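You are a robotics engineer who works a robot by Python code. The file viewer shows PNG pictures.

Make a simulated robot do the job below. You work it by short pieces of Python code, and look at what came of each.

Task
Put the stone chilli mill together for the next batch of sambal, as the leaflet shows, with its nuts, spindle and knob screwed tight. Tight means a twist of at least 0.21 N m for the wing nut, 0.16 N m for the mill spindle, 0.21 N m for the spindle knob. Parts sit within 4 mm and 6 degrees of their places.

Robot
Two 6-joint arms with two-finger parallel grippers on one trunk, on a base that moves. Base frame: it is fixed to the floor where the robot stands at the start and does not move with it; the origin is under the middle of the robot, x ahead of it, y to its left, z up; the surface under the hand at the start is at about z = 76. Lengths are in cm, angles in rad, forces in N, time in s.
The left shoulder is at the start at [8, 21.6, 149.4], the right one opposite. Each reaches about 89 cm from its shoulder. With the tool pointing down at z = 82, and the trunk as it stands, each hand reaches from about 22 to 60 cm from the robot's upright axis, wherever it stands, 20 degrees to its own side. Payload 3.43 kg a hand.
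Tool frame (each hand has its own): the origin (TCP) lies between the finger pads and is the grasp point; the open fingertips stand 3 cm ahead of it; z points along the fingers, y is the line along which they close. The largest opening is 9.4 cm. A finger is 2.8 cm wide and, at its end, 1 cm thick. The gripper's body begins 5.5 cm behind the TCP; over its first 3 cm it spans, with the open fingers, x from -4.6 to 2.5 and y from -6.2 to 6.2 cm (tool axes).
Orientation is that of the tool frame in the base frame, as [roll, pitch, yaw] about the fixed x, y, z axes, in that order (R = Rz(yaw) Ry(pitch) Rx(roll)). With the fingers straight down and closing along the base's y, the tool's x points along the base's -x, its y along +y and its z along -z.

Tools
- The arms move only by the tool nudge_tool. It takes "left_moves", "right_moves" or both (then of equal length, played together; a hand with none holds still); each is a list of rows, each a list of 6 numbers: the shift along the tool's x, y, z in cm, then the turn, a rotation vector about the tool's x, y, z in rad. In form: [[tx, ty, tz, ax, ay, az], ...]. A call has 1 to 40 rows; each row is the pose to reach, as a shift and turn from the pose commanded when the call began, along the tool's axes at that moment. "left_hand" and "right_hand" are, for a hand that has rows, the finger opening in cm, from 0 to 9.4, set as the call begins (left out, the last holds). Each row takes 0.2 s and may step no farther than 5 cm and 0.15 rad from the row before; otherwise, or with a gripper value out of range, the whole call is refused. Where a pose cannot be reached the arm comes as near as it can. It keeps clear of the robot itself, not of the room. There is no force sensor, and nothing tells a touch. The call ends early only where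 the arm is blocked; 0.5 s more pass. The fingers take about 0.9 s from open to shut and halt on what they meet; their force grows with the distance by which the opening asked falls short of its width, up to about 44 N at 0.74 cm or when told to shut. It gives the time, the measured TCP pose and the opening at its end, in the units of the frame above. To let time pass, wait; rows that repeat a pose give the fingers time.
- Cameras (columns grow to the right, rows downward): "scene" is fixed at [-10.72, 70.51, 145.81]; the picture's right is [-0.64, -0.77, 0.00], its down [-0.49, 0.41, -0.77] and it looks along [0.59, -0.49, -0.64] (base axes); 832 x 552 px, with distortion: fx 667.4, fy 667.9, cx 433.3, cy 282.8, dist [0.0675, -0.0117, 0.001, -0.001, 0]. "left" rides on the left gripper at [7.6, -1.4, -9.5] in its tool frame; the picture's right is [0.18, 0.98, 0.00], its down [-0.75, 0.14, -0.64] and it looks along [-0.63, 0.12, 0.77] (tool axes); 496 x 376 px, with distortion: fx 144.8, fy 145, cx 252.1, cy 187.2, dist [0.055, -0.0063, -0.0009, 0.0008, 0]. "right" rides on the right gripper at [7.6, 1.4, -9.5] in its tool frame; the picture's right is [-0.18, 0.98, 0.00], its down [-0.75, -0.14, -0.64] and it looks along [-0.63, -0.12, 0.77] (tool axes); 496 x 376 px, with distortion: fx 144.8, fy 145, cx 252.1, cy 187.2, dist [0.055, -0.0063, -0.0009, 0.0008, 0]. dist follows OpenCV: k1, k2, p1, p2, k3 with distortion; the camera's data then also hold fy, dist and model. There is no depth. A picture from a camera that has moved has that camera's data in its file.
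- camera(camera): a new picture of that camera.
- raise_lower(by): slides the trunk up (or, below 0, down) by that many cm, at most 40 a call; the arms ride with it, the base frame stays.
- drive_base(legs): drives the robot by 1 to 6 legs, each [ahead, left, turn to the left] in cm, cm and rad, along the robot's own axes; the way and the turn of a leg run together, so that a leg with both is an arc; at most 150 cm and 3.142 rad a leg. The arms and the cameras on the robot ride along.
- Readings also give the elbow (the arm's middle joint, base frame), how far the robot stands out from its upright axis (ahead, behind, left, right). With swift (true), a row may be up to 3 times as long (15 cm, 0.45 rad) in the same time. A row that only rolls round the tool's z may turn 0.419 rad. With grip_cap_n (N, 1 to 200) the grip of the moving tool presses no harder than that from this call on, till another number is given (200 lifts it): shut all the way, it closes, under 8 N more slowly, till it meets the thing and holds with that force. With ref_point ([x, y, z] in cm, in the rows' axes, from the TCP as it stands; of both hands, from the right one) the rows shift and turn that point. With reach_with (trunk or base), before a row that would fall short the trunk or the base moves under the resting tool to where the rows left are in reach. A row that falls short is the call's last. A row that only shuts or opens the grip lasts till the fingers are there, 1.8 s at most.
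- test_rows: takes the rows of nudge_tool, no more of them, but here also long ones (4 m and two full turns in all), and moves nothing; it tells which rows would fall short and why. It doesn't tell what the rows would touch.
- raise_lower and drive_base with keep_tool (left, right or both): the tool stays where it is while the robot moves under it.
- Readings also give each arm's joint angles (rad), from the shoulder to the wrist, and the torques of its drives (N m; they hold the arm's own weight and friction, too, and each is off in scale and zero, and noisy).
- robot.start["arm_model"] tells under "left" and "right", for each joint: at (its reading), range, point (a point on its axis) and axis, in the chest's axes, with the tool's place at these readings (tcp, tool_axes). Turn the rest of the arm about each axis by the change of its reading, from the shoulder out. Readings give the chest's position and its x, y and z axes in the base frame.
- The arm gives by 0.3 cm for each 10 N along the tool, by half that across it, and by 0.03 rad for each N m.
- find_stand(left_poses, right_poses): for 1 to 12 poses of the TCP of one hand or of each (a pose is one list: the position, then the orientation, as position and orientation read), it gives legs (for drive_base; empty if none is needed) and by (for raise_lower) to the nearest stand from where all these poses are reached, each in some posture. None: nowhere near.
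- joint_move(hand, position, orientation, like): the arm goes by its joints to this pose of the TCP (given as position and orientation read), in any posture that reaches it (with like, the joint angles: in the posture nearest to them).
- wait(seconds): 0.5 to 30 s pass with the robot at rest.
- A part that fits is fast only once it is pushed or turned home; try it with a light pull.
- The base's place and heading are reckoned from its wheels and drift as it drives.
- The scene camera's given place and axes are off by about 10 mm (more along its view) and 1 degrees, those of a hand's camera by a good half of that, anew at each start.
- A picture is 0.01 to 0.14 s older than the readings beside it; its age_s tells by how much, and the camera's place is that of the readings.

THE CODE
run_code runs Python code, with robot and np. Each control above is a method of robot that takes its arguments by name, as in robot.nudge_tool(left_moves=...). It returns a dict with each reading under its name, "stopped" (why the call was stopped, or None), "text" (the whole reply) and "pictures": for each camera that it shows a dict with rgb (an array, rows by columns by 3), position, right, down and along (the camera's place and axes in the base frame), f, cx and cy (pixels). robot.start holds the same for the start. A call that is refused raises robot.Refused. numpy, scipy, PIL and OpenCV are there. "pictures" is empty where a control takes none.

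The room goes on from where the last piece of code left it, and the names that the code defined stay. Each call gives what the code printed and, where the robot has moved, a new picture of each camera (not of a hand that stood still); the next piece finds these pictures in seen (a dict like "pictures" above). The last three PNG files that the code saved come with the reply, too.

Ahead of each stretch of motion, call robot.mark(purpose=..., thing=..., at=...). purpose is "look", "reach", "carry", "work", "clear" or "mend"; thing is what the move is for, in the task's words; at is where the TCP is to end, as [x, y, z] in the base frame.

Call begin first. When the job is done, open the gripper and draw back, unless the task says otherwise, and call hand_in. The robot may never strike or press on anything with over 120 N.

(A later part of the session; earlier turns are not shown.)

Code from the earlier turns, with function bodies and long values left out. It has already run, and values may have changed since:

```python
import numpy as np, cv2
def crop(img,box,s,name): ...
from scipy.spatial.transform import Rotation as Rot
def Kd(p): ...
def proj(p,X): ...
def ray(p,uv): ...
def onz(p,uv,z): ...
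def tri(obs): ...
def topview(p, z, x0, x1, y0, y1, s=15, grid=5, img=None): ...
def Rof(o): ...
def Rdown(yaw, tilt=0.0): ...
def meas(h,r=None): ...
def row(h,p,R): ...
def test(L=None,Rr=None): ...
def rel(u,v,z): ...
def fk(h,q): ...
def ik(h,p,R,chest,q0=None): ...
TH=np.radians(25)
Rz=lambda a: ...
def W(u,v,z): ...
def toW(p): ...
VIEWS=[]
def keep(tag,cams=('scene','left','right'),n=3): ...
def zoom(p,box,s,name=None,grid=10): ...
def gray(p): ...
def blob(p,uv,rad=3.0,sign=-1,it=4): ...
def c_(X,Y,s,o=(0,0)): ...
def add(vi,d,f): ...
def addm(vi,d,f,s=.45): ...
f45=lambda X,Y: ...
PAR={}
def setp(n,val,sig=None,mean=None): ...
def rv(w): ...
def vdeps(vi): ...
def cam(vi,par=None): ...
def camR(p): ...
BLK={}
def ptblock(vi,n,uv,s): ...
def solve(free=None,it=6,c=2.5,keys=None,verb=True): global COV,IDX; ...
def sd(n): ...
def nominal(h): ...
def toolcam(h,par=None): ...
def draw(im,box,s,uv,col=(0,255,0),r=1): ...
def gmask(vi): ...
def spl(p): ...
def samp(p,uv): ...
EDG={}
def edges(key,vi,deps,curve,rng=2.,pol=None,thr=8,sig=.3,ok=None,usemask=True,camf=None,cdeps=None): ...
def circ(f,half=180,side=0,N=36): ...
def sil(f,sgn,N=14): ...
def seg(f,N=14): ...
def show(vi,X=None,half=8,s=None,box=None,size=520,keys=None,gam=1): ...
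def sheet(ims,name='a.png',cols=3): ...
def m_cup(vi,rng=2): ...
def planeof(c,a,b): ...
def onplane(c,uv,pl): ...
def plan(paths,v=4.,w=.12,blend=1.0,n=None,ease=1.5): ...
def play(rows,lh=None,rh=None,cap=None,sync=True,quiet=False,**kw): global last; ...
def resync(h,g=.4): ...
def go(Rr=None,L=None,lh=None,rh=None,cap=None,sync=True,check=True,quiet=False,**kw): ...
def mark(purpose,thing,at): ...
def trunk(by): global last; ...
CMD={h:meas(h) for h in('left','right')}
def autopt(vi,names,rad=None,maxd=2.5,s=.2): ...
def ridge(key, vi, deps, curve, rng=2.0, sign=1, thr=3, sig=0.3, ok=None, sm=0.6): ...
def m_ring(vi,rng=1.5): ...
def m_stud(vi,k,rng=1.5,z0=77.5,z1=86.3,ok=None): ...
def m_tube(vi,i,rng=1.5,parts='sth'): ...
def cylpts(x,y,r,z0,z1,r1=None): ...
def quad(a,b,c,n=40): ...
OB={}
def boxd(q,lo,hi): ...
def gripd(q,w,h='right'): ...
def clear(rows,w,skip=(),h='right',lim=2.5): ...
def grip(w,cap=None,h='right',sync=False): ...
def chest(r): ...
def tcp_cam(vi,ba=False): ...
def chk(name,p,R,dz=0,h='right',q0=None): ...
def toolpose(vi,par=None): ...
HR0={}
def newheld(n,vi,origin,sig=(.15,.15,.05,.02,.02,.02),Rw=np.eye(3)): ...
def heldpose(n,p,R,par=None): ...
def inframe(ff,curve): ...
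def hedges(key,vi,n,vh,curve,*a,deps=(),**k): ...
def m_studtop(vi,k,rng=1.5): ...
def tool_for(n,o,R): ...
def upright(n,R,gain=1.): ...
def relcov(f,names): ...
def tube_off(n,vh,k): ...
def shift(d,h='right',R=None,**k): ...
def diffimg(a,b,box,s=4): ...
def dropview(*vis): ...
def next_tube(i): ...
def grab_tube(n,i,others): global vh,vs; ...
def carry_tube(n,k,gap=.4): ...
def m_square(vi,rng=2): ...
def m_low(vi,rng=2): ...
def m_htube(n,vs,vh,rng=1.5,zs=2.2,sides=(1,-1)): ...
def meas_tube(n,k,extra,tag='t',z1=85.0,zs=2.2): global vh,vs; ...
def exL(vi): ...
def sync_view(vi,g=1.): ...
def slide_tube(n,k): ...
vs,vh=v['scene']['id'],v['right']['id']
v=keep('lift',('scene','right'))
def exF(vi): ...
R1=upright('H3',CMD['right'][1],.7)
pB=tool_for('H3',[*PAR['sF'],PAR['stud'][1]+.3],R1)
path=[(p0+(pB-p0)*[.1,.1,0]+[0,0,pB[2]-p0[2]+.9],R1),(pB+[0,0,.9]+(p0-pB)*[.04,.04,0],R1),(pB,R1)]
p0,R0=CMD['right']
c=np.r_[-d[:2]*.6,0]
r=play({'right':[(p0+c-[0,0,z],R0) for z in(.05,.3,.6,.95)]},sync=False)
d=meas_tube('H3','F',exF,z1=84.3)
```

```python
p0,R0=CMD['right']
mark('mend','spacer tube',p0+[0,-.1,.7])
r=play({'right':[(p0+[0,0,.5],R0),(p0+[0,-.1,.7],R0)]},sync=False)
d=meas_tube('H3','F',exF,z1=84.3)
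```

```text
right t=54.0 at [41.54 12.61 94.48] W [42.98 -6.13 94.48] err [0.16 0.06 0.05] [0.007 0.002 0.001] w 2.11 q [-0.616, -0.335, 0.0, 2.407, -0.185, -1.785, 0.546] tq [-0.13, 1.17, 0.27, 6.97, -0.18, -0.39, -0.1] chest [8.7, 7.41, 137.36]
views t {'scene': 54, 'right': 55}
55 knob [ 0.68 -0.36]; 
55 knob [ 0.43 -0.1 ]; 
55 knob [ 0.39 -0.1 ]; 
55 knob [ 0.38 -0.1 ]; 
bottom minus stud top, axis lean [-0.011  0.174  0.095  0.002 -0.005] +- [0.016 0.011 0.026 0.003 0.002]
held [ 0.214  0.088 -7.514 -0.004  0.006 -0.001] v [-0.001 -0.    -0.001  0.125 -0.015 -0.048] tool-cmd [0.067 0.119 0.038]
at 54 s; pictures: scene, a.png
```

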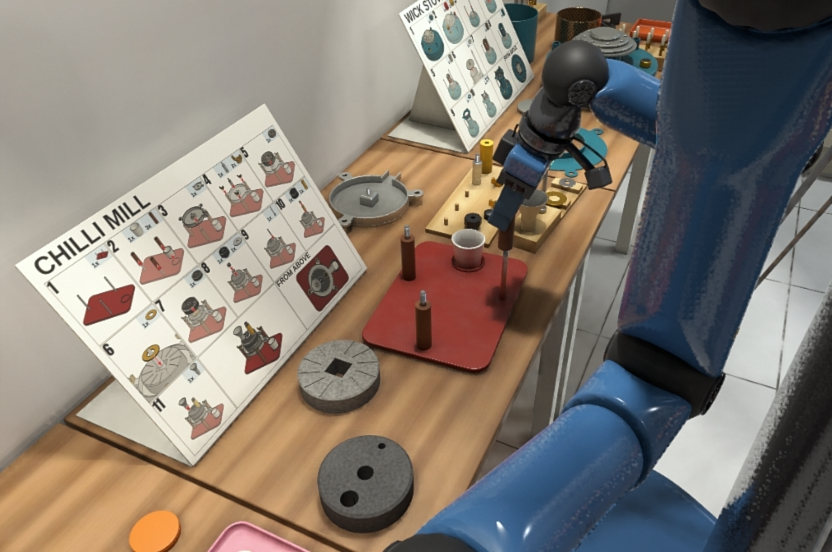

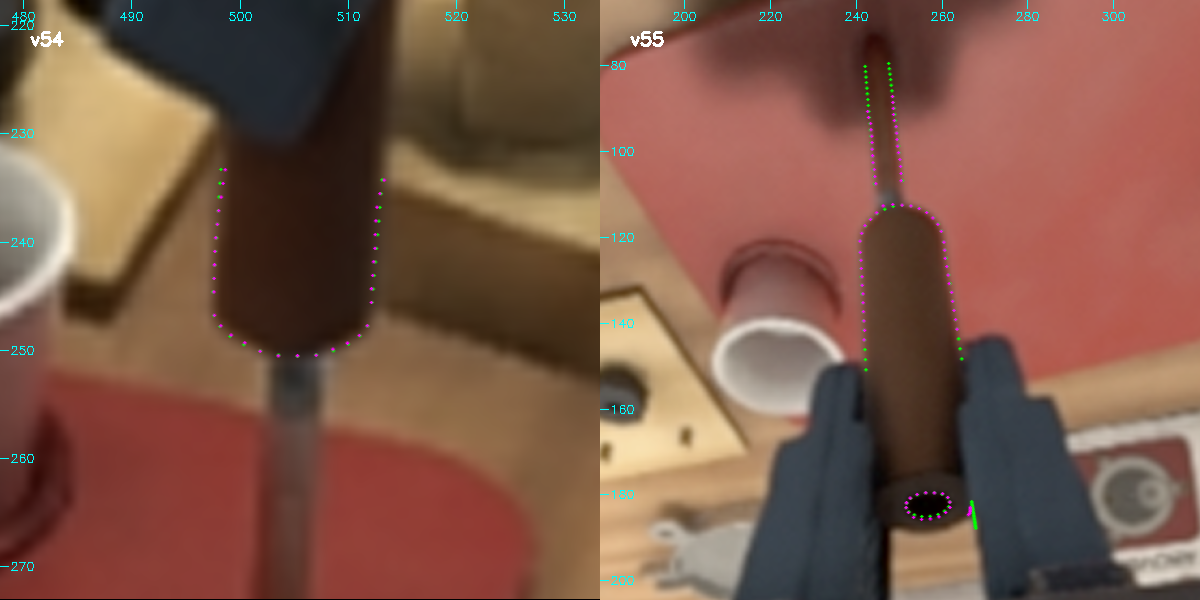

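```python
p0,R0=CMD['right']
mark('carry','spacer tube',p0+[0,-.1,-10])
r=play({'right':[(p0+[0,-.06,.08],R0),(p0+[0,-.12,.03],R0),(p0+[0,-.12,-.15],R0),(p0+[0,-.1,-.35],R0)]},sync=False)
d=meas_tube('H3','F',exF,z1=84.3)
```

```text
right t=55.3 at [41.51 12.5  94.2 ] W [42.9  -6.21 94.2 ] err [0.13 0.05 0.12] [ 0.005  0.004 -0.002] w 2.11 q [-0.613, -0.339, 0.0, 2.398, -0.185, -1.777, 0.546] tq [-0.41, 1.95, 0.16, 7.61, -0.15, 0.32, -0.04] chest [8.73, 7.38, 137.38]
views t {'scene': 56, 'right': 57}
57 knob [0.54 0.34]; 
57 knob [ 0.26 -0.06]; 
57 knob [ 0.27 -0.07]; 
57 knob [ 0.27 -0.06]; 
bottom minus stud top, axis lean [ 0.017  0.036 -0.225  0.005 -0.   ] +- [0.016 0.011 0.025 0.002 0.002]
held [ 0.213  0.088 -7.512 -0.004  0.006 -0.001] v [-0.     0.    -0.    -0.083 -0.033 -0.019] tool-cmd [0.116 0.112 0.068]
at 55 s; pictures: scene, right, a.png
```

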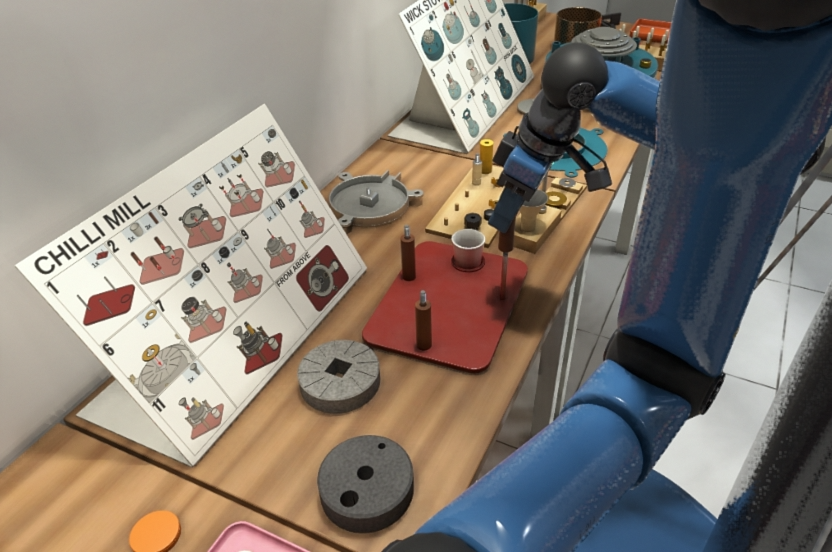

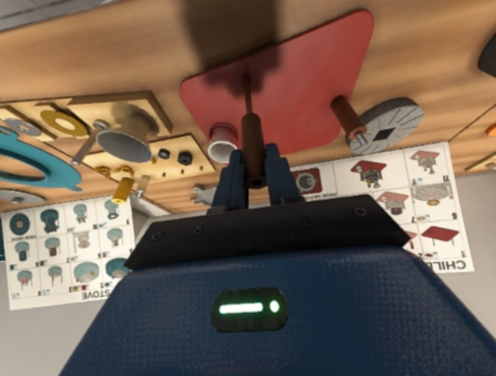

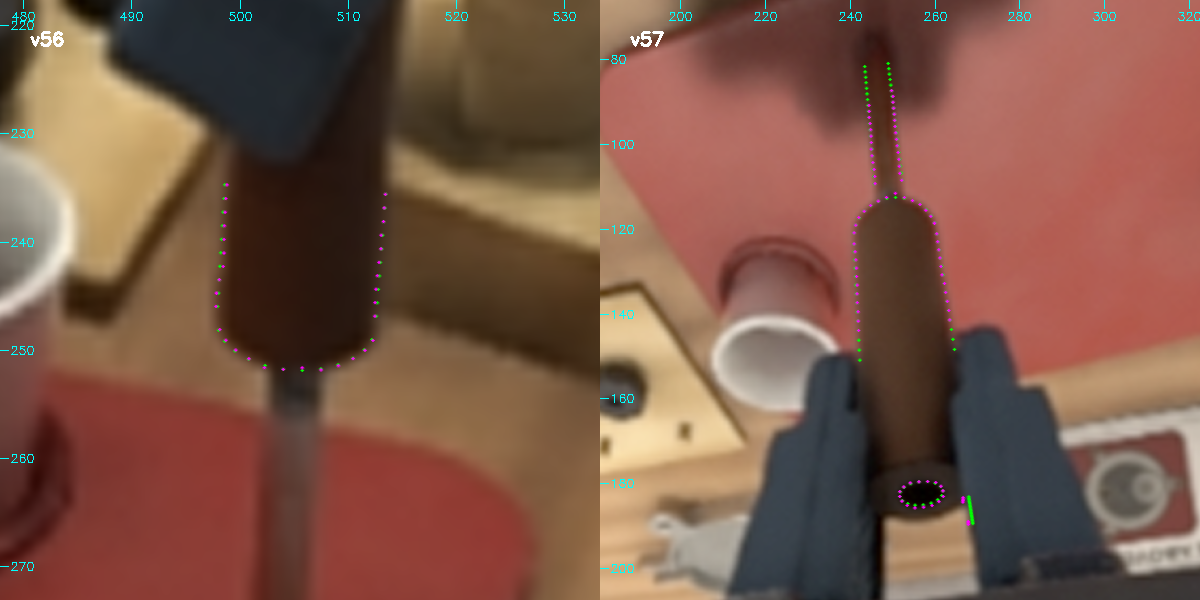

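```python
for k in [k for k in BLK if k[0]=='e' and k[1].startswith('studB') and k[2]>=50]: BLK.pop(k); EDG.pop(k[1:],None)
dropview(52,53)
sync_view(vh,.6)
r=slide_tube('H3','F')
OB['tube3']=cylpts(*PAR['sF'],1.06,77,84.7)
sheet([show(9,PAR['pan'][:3],3.5,size=560,keys=['x']),show(11,PAR['pan'][:3],3.5,size=560,keys=['x']),show(13,PAR['pan'][:3],3.5,size=560,keys=['x']),show(4,PAR['pan'][:3],3.5,size=560,keys=['x']),show(49,PAR['pan'][:3],3.5,size=560,keys=['x']),show(9,PAR['PeA'],3.5,size=560,keys=['x'])])
```

```text
sync [0.12 0.11 0.07] [ 0.002  0.003 -0.   ]
sync [0.05 0.04 0.03] [ 0.001  0.002 -0.   ]
right t=57.2 at [41.52 12.45 84.66] W [42.89 -6.26 84.66] err [ 0.07 -0.08  0.1 ] [ 0.002  0.004 -0.002] w 2.13 q [-0.618, -0.4, 0.0, 2.133, -0.183, -1.456, 0.609] tq [-0.76, 1.44, 0.37, 8.34, -0.13, 0.32, 0.02] chest [8.73, 7.38, 137.38]
at 57 s; pictures: scene, right, a.png
```

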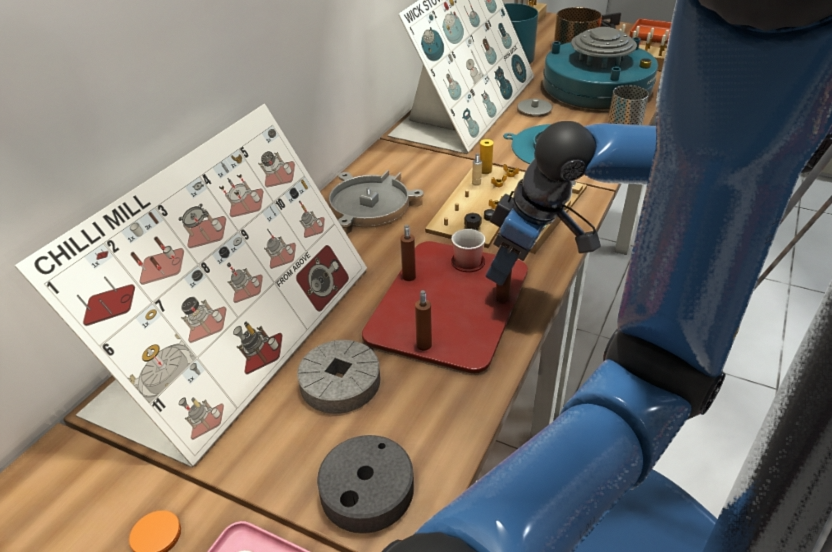

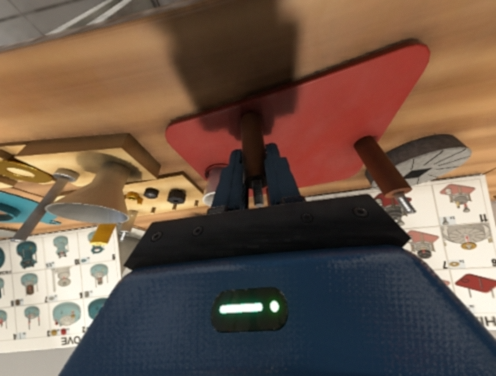

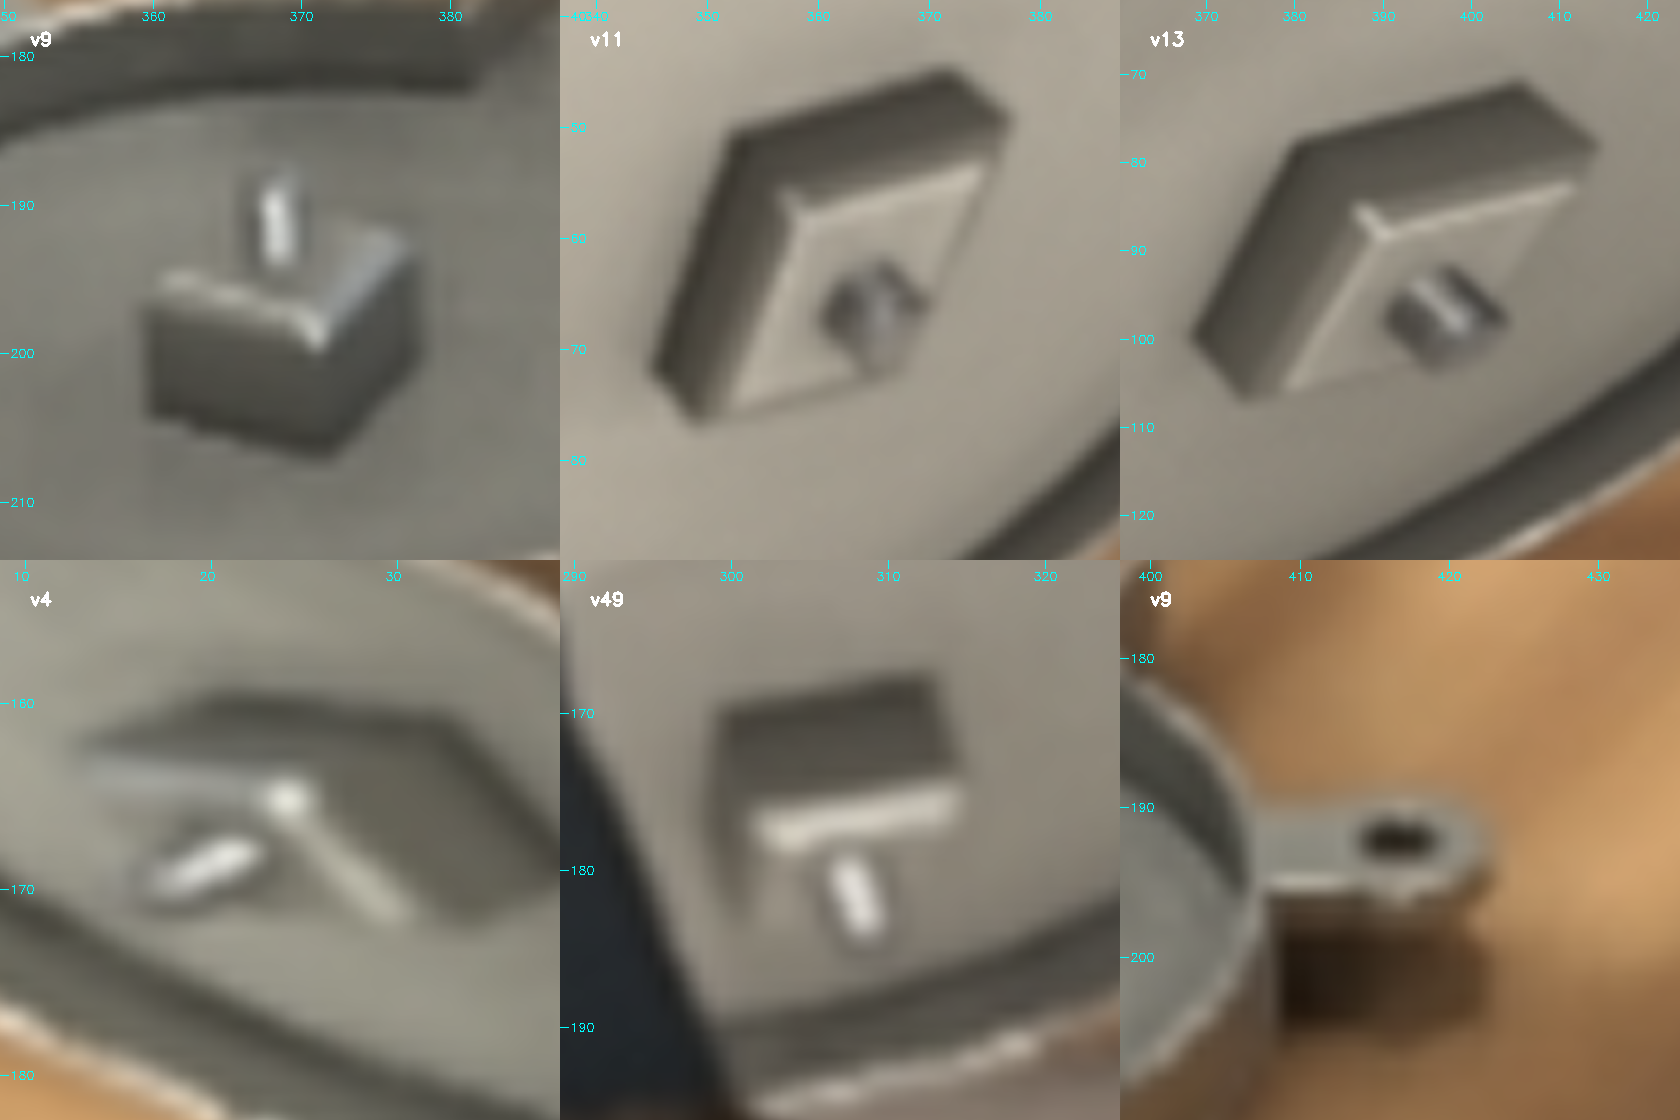

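```python
B={}
for n,ob in dict(FR=[(11,(352,50.3)),(13,(380,77.7)),(49,(299,170))],FL=[(9,(372,207.3)),(11,(371.8,44.5)),(13,(405.7,70.7)),(4,(33,160.7))],
  FLt=[(11,(377.5,49)),(13,(414.6,78)),(9,(371.5,200))],top=[(9,(368.3,188)),(11,(365,69)),(13,(399.3,100.5)),(4,(17.3,170))],corner=[(9,(371,198.3)),(4,(24,165.2)),(11,(375,53.5))]).items():
    X,e=tri([(cam(v),uv) for v,uv in ob]); B[n]=X; print(n,X,e)
zf=(B['FL'][2]+B['FR'][2])/2
for n,ob in dict(BR=[(11,(344.7,72)),(13,(368,99.5))],BL=[(9,(359.3,204.3))],FRz=[(11,(352,50.3)),(13,(380,77.7)),(9,(378,200.5))],FLz=[(9,(372,207.3)),(11,(371.8,44.5)),(13,(405.7,70.7))]).items():
    print(n,[onz(cam(v),uv,zf) for v,uv in ob])
pc=(PAR['PeA']+PAR['PeB']+PAR['PeC'])/3
print('pan',PAR['pan'],pc,[(np.linalg.norm(PAR['Pe'+k]-pc).round(3),np.degrees(np.arctan2(*(PAR['Pe'+k]-pc)[1::-1])).round(2)) for k in'BCA'])
mc=(PAR['sL']+PAR['sB']+PAR['sF'])/3; print(mc,[(np.linalg.norm(PAR['s'+k]-mc).round(3),np.degrees(np.arctan2(*(PAR['s'+k]-mc)[::-1])).round(2)) for k in'LBF'])
print(PAR['table'],PAR['tube'])
```

```text
FR [77.163  9.968 76.472] [array([0.1, 0. ]), array([0.1, 0.1]), array([-0.1, -0.1])]
FL [76.1   12.427 76.215] [array([-0. , -0.1]), array([ 0.2, -0.2]), array([-0.3, -0.1]), array([0.1, 0. ])]
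FLt [76.084 12.442 77.838] [array([ 0.3, -0.1]), array([-0.3, -0.5]), array([-0.2, -0.2])]
top [77.844 11.785 79.185] [array([-0.2,  0.4]), array([ 0.9, -0.6]), array([-1.2, -0.3]), array([-0.8,  0.4])]
corner [76.44  12.318 78.038] [array([-0.4, -0.5]), array([ 0.2, -0.1]), array([ 0.1, -0.7])]
BR [array([79.529, 11.135, 76.343]), array([79.457, 11.061, 76.343])]
BL [array([78.255, 13.754, 76.343])]
FRz [array([77.186, 10.037, 76.343]), array([77.191, 10.064, 76.343]), array([77.018, 10.353, 76.343])]
FLz [array([75.898, 12.554, 76.343]), array([76.105, 12.314, 76.343]), array([76.075, 12.328, 76.343])]
pan [77.823 11.825 77.773  7.213] [77.774 11.846 77.782] [(np.float64(8.985), np.float64(115.46)), (np.float64(8.964), np.float64(-4.65)), (np.float64(8.96), np.float64(-124.48))]
[46.201 20.378] [(np.float64(8.974), np.float64(119.86)), (np.float64(8.967), np.float64(-0.33)), (np.float64(8.945), np.float64(-120.19))]
[75.636] [ 1.055 84.481 76.715  0.411]
at 57 s; pictures: none, as the robot has not moved
```

```python
yawP=np.radians(25.45); Rp=Rdown(yawP,0)
gP=np.array([77.79,11.835,79.55])
p0,R0=CMD['right']
mark('clear','spacer tube',p0+[0,0,7]); grip(4.0)
path=[(p0+[0,0,7.3],R0),(W(52,-14,92),Rdown(TH,.25)),(gP+[0,0,10]-W(5,0,0),Rdown(yawP,.05)),(gP+[0,0,4.5],Rp)]
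clear(plan({'right':path},v=[3.5,4.5,4.5,3])['right'],4,lim=2)
mark('reach','pan',gP)
r=go(path,v=[3.5,4.5,4.5,3],sync=False)
if r:
    v=keep('pan_pre',('scene','right')); vs,vh=v['scene']['id'],v['right']['id']
```

```text
right t=58.0 at [41.49 12.47 84.63] W [42.87 -6.23 84.63] err [ 0.04 -0.06  0.07] [-0.002 -0.003  0.001] w 4.02 q [-0.627, -0.4, 0.0, 2.131, -0.195, -1.457, 0.616] tq [-0.66, 1.8, 0.23, 8.65, -0.23, 0.17, -0.02] chest [8.71, 7.38, 137.38]
clearance {('studF', 'tip'): (1.18, 2), ('studF', 'finger'): (1.48, 0), ('tube3', 'tip'): (0.93, 0), ('tube3', 'finger'): (0.98, 0)}
right t=61.3 at [77.72 11.83 84.35] W [ 75.44 -22.12  84.35] err [-0.07 -0.01  0.3 ] [-0.002  0.     0.001] w 4.02 q [0.059, 0.67, 0.0, 0.812, -0.002, -1.484, -0.068] tq [-0.71, 14.19, 0.11, 8.03, 0.1, -0.19, 0.0] chest [8.73, 7.38, 137.38]
views pan_pre {'scene': 58, 'right': 59}
at 61 s; pictures: scene, right
```

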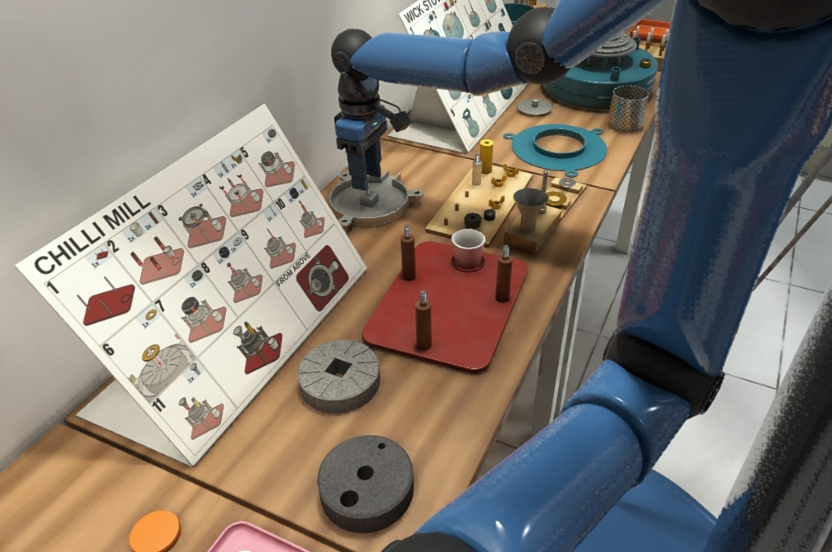

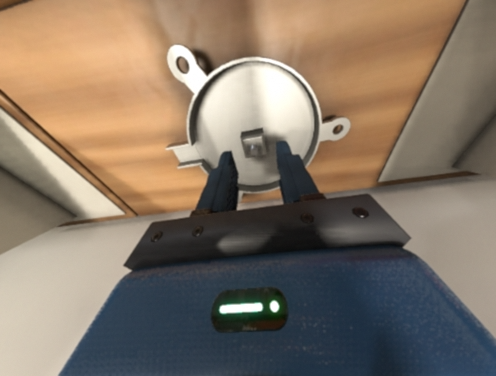

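```python
setp('pang',[8.965,.5,1.2,7.21],[.03,.2,.2,.1]); setp('panW',[77.78,11.84,77.78,np.radians(25.45)])
EAR=dict(L=90,B=-30,F=-150)
def earxy(P,k): a=np.radians(EAR[k]); return P['pang'][0]*np.cos(a),P['pang'][0]*np.sin(a)
def earcurve(k,N=16):
    def cv(P,cp):
        x,y=earxy(P,k); a=np.radians(EAR[k]+np.linspace(-100,100,N)); r=P['pang'][2]
        return np.c_[x+r*np.cos(a),y+r*np.sin(a),np.zeros(N)],np.tile([x,y,0],(N,1))
    return cv
def m_pan(key,vi,ff,deps,ears='LBF',rng=1.5,rim=True,holes=True,outer=True):
    for k in ears:
        if holes: edges(key+'h'+k,vi,deps+['pang'],inframe(ff,circ(lambda P,k=k:(*earxy(P,k),0,P['pang'][1]),N=20)),rng,pol=(1,1,1),thr=6)
        if outer: edges(key+'o'+k,vi,deps+['pang'],inframe(ff,earcurve(k)),rng,pol=(-.3,-1,-1.4),thr=8)
    if rim: ridge(key+'rim',vi,deps+['pang'],inframe(ff,circ(lambda P:(0,0,0,P['pang'][3]),N=60)),rng,thr=1.5)
ffW=lambda P:(P['panW'][:3],rv(np.array([0,0,P['panW'][3]])))
for k in [k for k in BLK if k[0]=='e' and k[1]=='pan_rim']: BLK.pop(k); EDG.pop(k[1:],None)
for it in range(4):
    m_pan('pw',59,ffW,['panW'],'LF',2.5 if it<2 else 1.5); m_pan('pw',9,ffW,['panW'],'LBF',1.2); m_pan('pw',11,ffW,['panW'],'LB'); m_pan('pw',13,ffW,['panW'],'LBF')
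    solve(['panW','pang','v59'],verb=False)
solve(it=3)
print(PAR['panW'],np.degrees(PAR['panW'][3]),PAR['pang'],PAR['v59'],PAR['c_right'],sd('c_right'))
sheet([show(59,box=(150,35,360,205),size=1050),show(9,PAR['panW'][:3],11,size=800)])
```

```text
rms 0.41 N 4896
[77.8   11.833 77.755  0.444] 25.441038441054946 [8.981 0.482 1.161 7.219] [ 0.    -0.     0.     0.092  0.022 -0.025] [-0.003 -0.     0.006 -0.292  0.573  0.478] [0.001 0.001 0.001 0.019 0.03  0.045]
at 61 s; pictures: none, as the robot has not moved
```

```python
sheet([show(59,box=(150,35,360,205),size=900),show(9,PAR['panW'][:3],11,size=720)],'d.png')
```

```text
at 61 s; pictures: d.png
```

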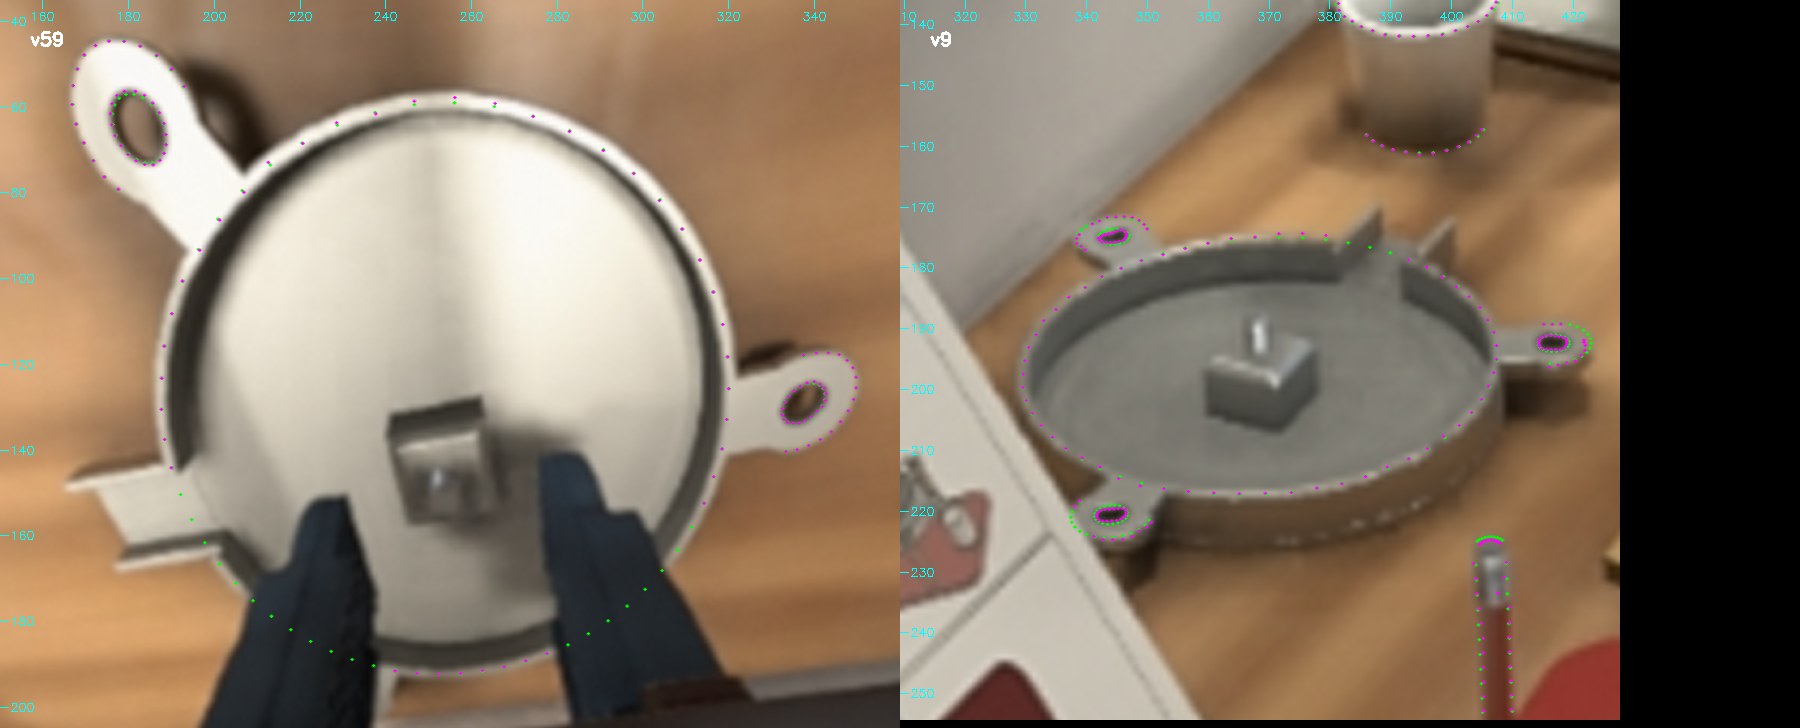

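```python
sync_view(59,.7)
gP=np.r_[PAR['panW'][:2],79.52]; Rp=Rdown(PAR['panW'][3],0)
mark('reach','pan',gP)
r=go([(gP,Rp)],v=1.8,sync=False)
grip(0,cap=200)
v=keep('pan_grip',('scene','right')); vs,vh=v['scene']['id'],v['right']['id']
newheld('HP',vh,PAR['panW'][:3],(.15,.15,.15,.01,.01,.02),rv(np.array([0,0,PAR['panW'][3]])))
def m_hpan(vs,vh,rng=1.5,se='LBF',he='LF'):
    ff=lambda P:heldpose('HP',*toolpose(vh,P),P)
    m_pan('hp',vh,ff,['HP'],he,rng)
    if se: m_pan('hp',vs,ff,['HP','v%d'%vh],se,min(rng,1.5),rim=False,holes=False)
for it in range(4):
    m_hpan(vs,vh,3 if it<2 else 1.5,'LF'); solve(['HP','v%d'%vh],verb=False)
o,R=heldpose('HP',*toolpose(vh)); print(o,Rot.from_matrix(R).as_rotvec(),PAR['HP'],toolpose(vh)[0]-gP)
sheet([show(vh,box=(110,40,390,215),size=1000),show(vs,PAR['panW'][:3],11,size=625)])
```

```text
sync [-0.15  0.09  0.11] [-0.004  0.001  0.001]
right t=62.5 at [78.03 11.8  79.72] W [ 75.71 -22.28  79.72] err [ 0.23 -0.03  0.2 ] [-0.003 -0.    -0.   ] w 4.03 q [0.065, 0.787, 0.0, 0.436, -0.002, -1.222, -0.073] tq [-1.66, 14.07, 0.18, 6.07, 0.34, -0.49, -0.01] chest [8.75, 7.4, 137.39]
right t=63.2 at [77.81 11.85 79.65] W [ 75.53 -22.14  79.65] err [0.01 0.02 0.13] [-0.005 -0.001 -0.   ] w 2.53 q [0.063, 0.784, 0.0, 0.443, -0.003, -1.227, -0.07] tq [-1.56, 14.2, 0.14, 5.35, 0.08, -0.03, 0.07] chest [8.68, 7.38, 137.39]
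views pan_grip {'scene': 60, 'right': 61}
[77.868 11.776 77.698] [-0.007  0.001  0.444] [-0.005  0.003 -1.791 -0.007  0.002  0.   ] [ 0.074 -0.057 -0.031]
at 63 s; pictures: scene, right, a.png
```

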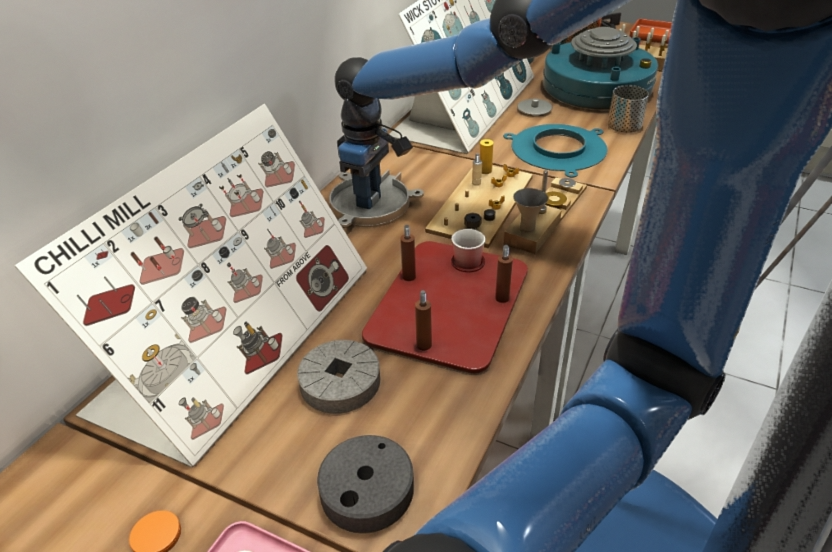

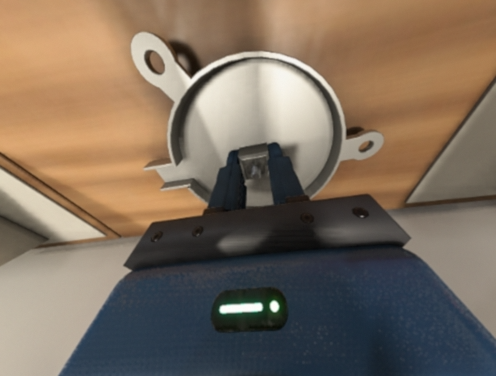

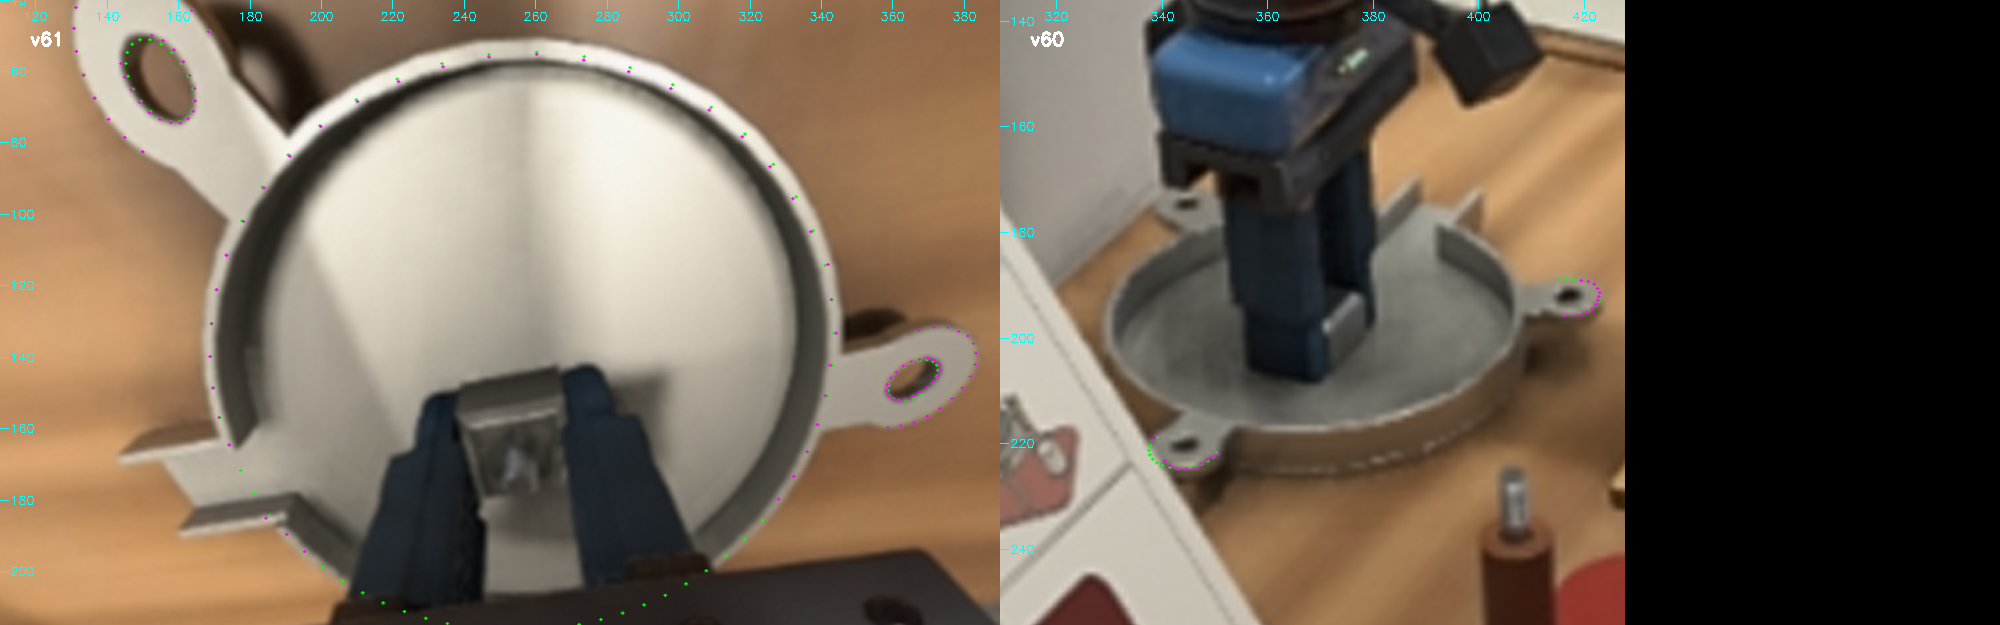

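```python
setp('rim',[7.37,7.07],.1)
def m_pan(key,vi,ff,deps,ears='LBF',rng=1.5,rim=True,holes=True,outer=True,okrim=None):
    for k in ears:
        if holes: edges(key+'h'+k,vi,deps+['pang'],inframe(ff,circ(lambda P,k=k:(*earxy(P,k),0,P['pang'][1]),N=20)),rng,pol=(1,1,1),thr=6)
        if outer: edges(key+'o'+k,vi,deps+['pang'],inframe(ff,earcurve(k)),rng,pol=(-.3,-1,-1.4),thr=8)
    BLK.pop(('e',key+'rim',vi),None); EDG.pop((key+'rim',vi),None)
    if rim:
        a=np.arange(72)*5.; free=np.all([np.abs((a-x+180)%360-180)>13 for x in(90,-30,-150,-90)],0)
        ok=lambda X,uv:free&(okrim(X,uv) if okrim else True)
        edges(key+'ro',vi,deps+['rim'],inframe(ff,circ(lambda P:(0,0,0,P['rim'][0]),N=72)),rng,pol=(-.3,-1,-1.4),thr=6,ok=ok)
        edges(key+'ri',vi,deps+['rim'],inframe(ff,circ(lambda P:(0,0,0,P['rim'][1]),N=72)),rng,pol=(1,1,1),thr=8,ok=ok)
for it in range(3):
    m_hpan(vs,vh,1.5,'LF'); m_pan('pw',59,ffW,['panW'],'LF'); solve(['HP','v%d'%vh,'v59','panW','rim','pang'],verb=False)
print(PAR['HP'],PAR['rim'],PAR['pang'],PAR['panW'])
sync_view(vh,.5)
ang=np.mean([np.arctan2(*(PAR['s'+k]-mc)[::-1])-np.radians(EAR[k]) for k in'LBF']); yawM=ang; print(np.degrees(yawM))
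def pan_tool(z,dyaw=0):
    Rw=rv(np.array([0,0,yawM+dyaw])); R=Rw@(HR0['HP']@rv(PAR['HP'][3:]*[.5,.5,1])).T
    return tool_for('HP',[*mc,z],R),R
pM,RM=pan_tool(88.0); print(pM)
mark('carry','pan',pM-[0,0,2.7])
trunk(5)
p0,R0=CMD['right']
path=[(W(69,-20.5,92),R0),(W(60,-14,92.2),R0),(np.r_[pM[:2],92.2]+W(.5,-.5,0),RM),(pM,RM)]
r=go(path,v=[3.5,4,4,1.3],sync=False)
if r:
    v=keep('pan_over',('scene','right')); vs,vh=v['scene']['id'],v['right']['id']
    sheet([show(vh,box=(110,20,390,215),size=900),show(vs,[*mc,86],12,size=800)],'e.png')
```

```text
[-0.025 -0.02  -1.79  -0.003 -0.002  0.001] [7.352 7.112] [8.983 0.495 1.161 7.225] [77.795 11.829 77.755  0.444]
sync [ 0.08 -0.05 -0.02] [-0.005 -0.002  0.002]
29.755292352045302
[46.216 20.406 89.79 ]
trunk None [8.79, 7.39, 142.4] [-75.6, 8.4]
left [ 0.057 -0.101 -0.016]
right [0.118 0.002 0.002]
right t=67.5 at [46.3  20.23 89.81] W [50.51 -1.23 89.81] err [ 0.08 -0.18  0.02] [ 0.003 -0.002 -0.004] w 2.53 q [-0.503, 0.019, 0.0, 1.798, -0.002, -1.817, 0.422] tq [-0.54, 8.41, 0.15, 10.32, 0.04, -0.4, -0.03] chest [8.73, 7.46, 142.33]
views pan_over {'scene': 62, 'right': 63}
at 68 s; pictures: scene, right, left, e.png
```

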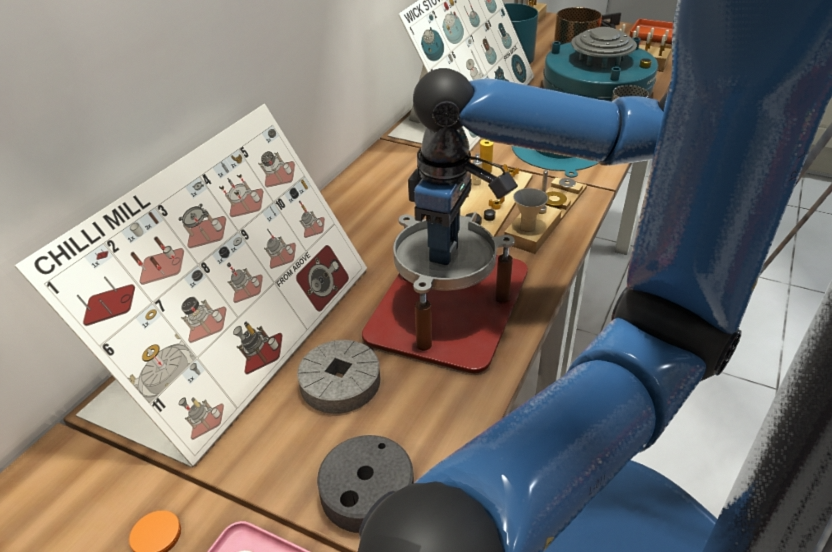

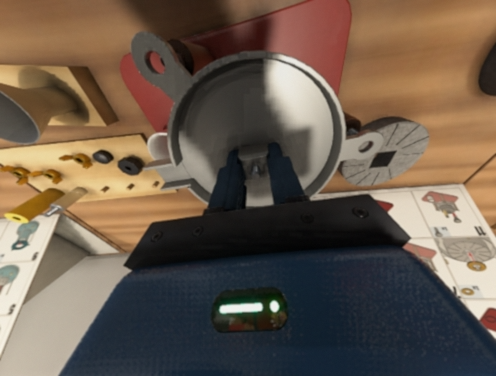

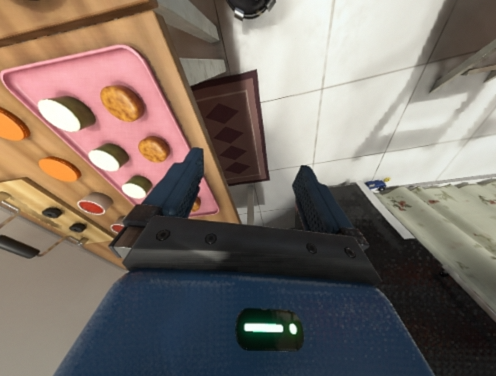

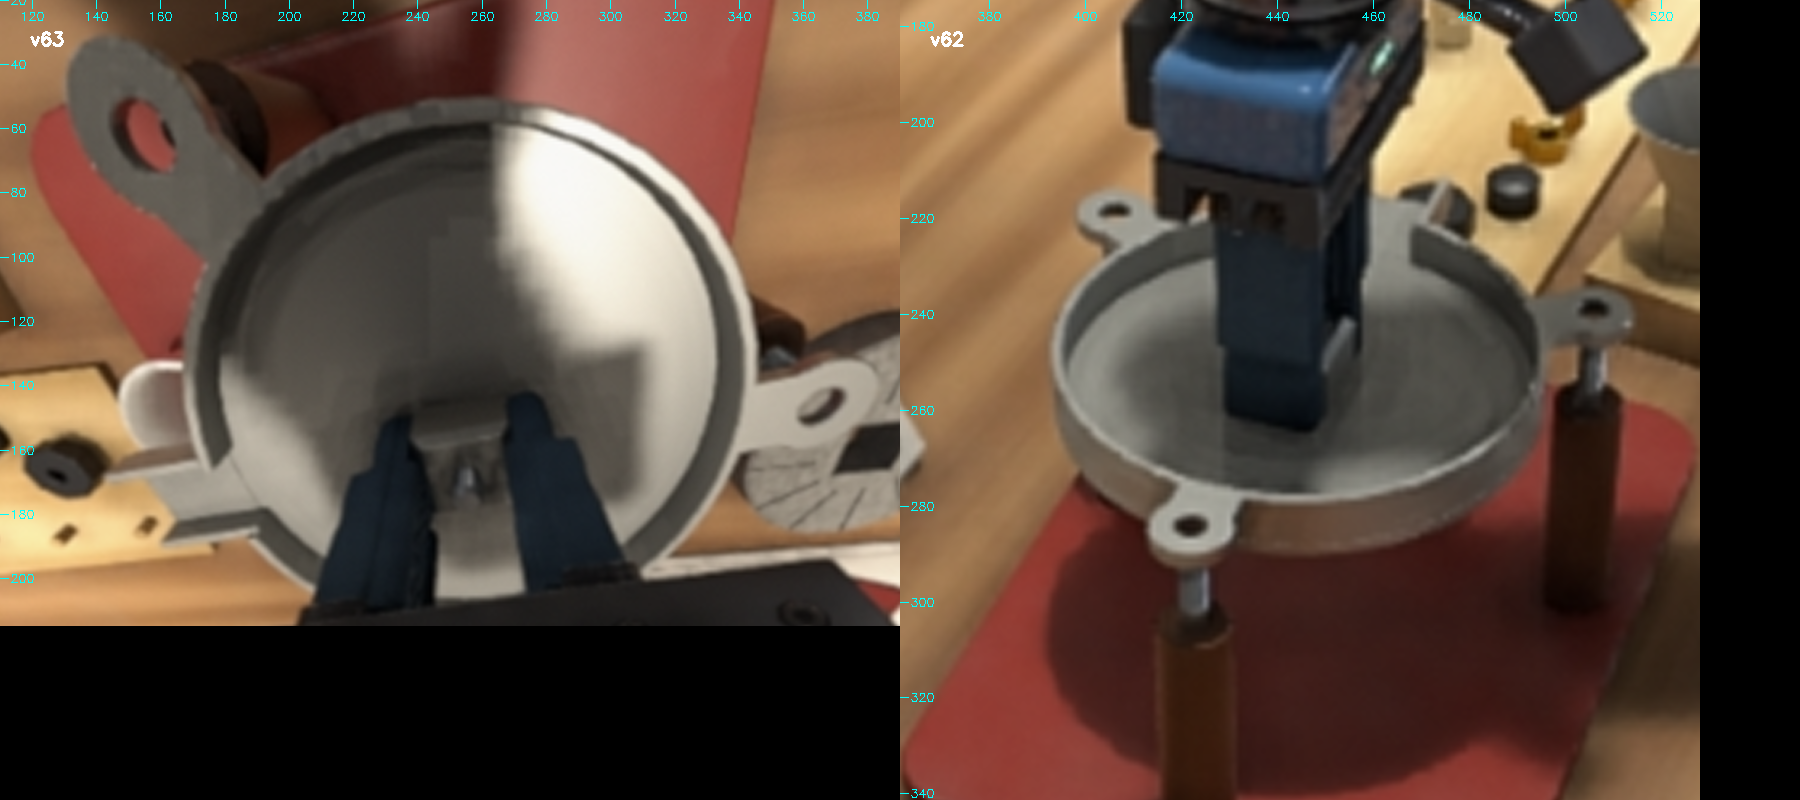

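```python
def ear_off(vh):
    def f(P):
        o,R=heldpose('HP',*toolpose(vh,P),P)
        return np.concatenate([o+R@[*earxy(P,k),0]-np.r_[P['s'+k],P['stud'][1]] for k in'LBF'])
    d,s=relcov(f,['HP','v%d'%vh,'sL','sB','sF','stud','pang']); d=d.reshape(3,3)
    rad=np.array([PAR['s'+k]-mc for k in'LBF']); dy=np.mean((rad[:,0]*d[:,1]-rad[:,1]*d[:,0]))/81
    print('ear top minus stud top L,B,F\n',d,'\n+-',s.reshape(3,3)[0],'mean',d.mean(0),'yaw err',round(dy,4)); return d,dy
def notheld(vi,rr=7.6):
    # points whose line of sight passes outside the held pan
    c=cam(vi); o,R=heldpose('HP',*toolpose(vh))
    def ok(X,uv):
        q=X+(c['position']-X)*((o[2]-X[:,2])/(c['position'][2]-X[:,2]))[:,None]; q=(q-o)@R
        return (np.hypot(q[:,0],q[:,1])>rr)&np.all([np.hypot(*(q[:,:2]-earxy(PAR,k)).T)>1.6 for k in'LBF'],0)
    return ok
def m_tubeon(vi,k,rng=1.5,z0=77.3,z1=84.3,ok=None):
    if 'TO'+k not in PAR: setp('TO'+k,PAR['s'+k],.07)
    for sg in(1,-1): edges('tubeon%s%d'%(k,sg),vi,['TO'+k],sil(lambda P:(*P['TO'+k],1.055,z0,z1),sg,14),rng,pol=(1,.7,.7),thr=5,ok=ok)
def meas_pan(it_=4):
    for it in range(it_):
        ff=lambda P:heldpose('HP',*toolpose(vh,P),P); rg=2.5 if it<2 else 1.3
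        m_pan('hp',vh,ff,['HP'],'LF',1.5)
        for k in'LF': edges('hpo'+k,vh,['HP','pang'],inframe(ff,earcurve(k)),1.5,thr=5)
        m_pan('hp',vs,ff,['HP','v%d'%vh],'LBF',rg,rim=False)
        ridge('hprim',vs,['HP','v%d'%vh,'pang'],inframe(ff,circ(lambda P:(0,0,0,P['pang'][3]),N=60)),min(rg,2),thr=1.5,ok=lambda X,uv:~((uv[:,0]>412)&(uv[:,0]<470)&(uv[:,1]<250)))
        ok=notheld(vh); edges('low_t',vh,['low'],circ(lambda P:P['low'],N=60),2,thr=6,ok=ok)
        autopt(vh,['knob','n2'],s=.5)
        solve(['HP','v%d'%vh],verb=False)
    d,dy=ear_off(vh); print('HP',PAR['HP'],'v',PAR['v%d'%vh],'tool-cmd',toolpose(vh)[0]-CMD['right'][0],Rot.from_matrix(toolpose(vh)[1]@CMD['right'][1].T).as_rotvec())
    sheet([show(vh,box=(110,20,440,215),size=1000),show(vs,[*mc,86],12,size=800)],'e.png')
    return d,dy
d,dy=meas_pan()
```

```text
63 knob [ 0.85 -1.55]; 63 n2 [ 0.89 -1.66]; 
63 knob [ 0.05 -0.42]; 63 n2 [-0.03 -0.5 ]; 
63 knob [ 0.02 -0.39]; 63 n2 [-0.07 -0.49]; 
63 knob [ 0.03 -0.39]; 63 n2 [-0.06 -0.48]; 
ear top minus stud top L,B,F
 [[ 0.199 -0.113  1.154]
 [ 0.174 -0.147  1.166]
 [ 0.108 -0.143  1.137]] 
+- [0.016 0.017 0.017] mean [ 0.16  -0.134  1.152] yaw err -0.0036
HP [-0.023 -0.023 -1.806 -0.002  0.     0.   ] v [-0.    -0.001  0.     0.133 -0.054  0.123] tool-cmd [ 0.146 -0.125  0.032] [ 0.002 -0.002 -0.003]
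at 68 s; pictures: e.png
```

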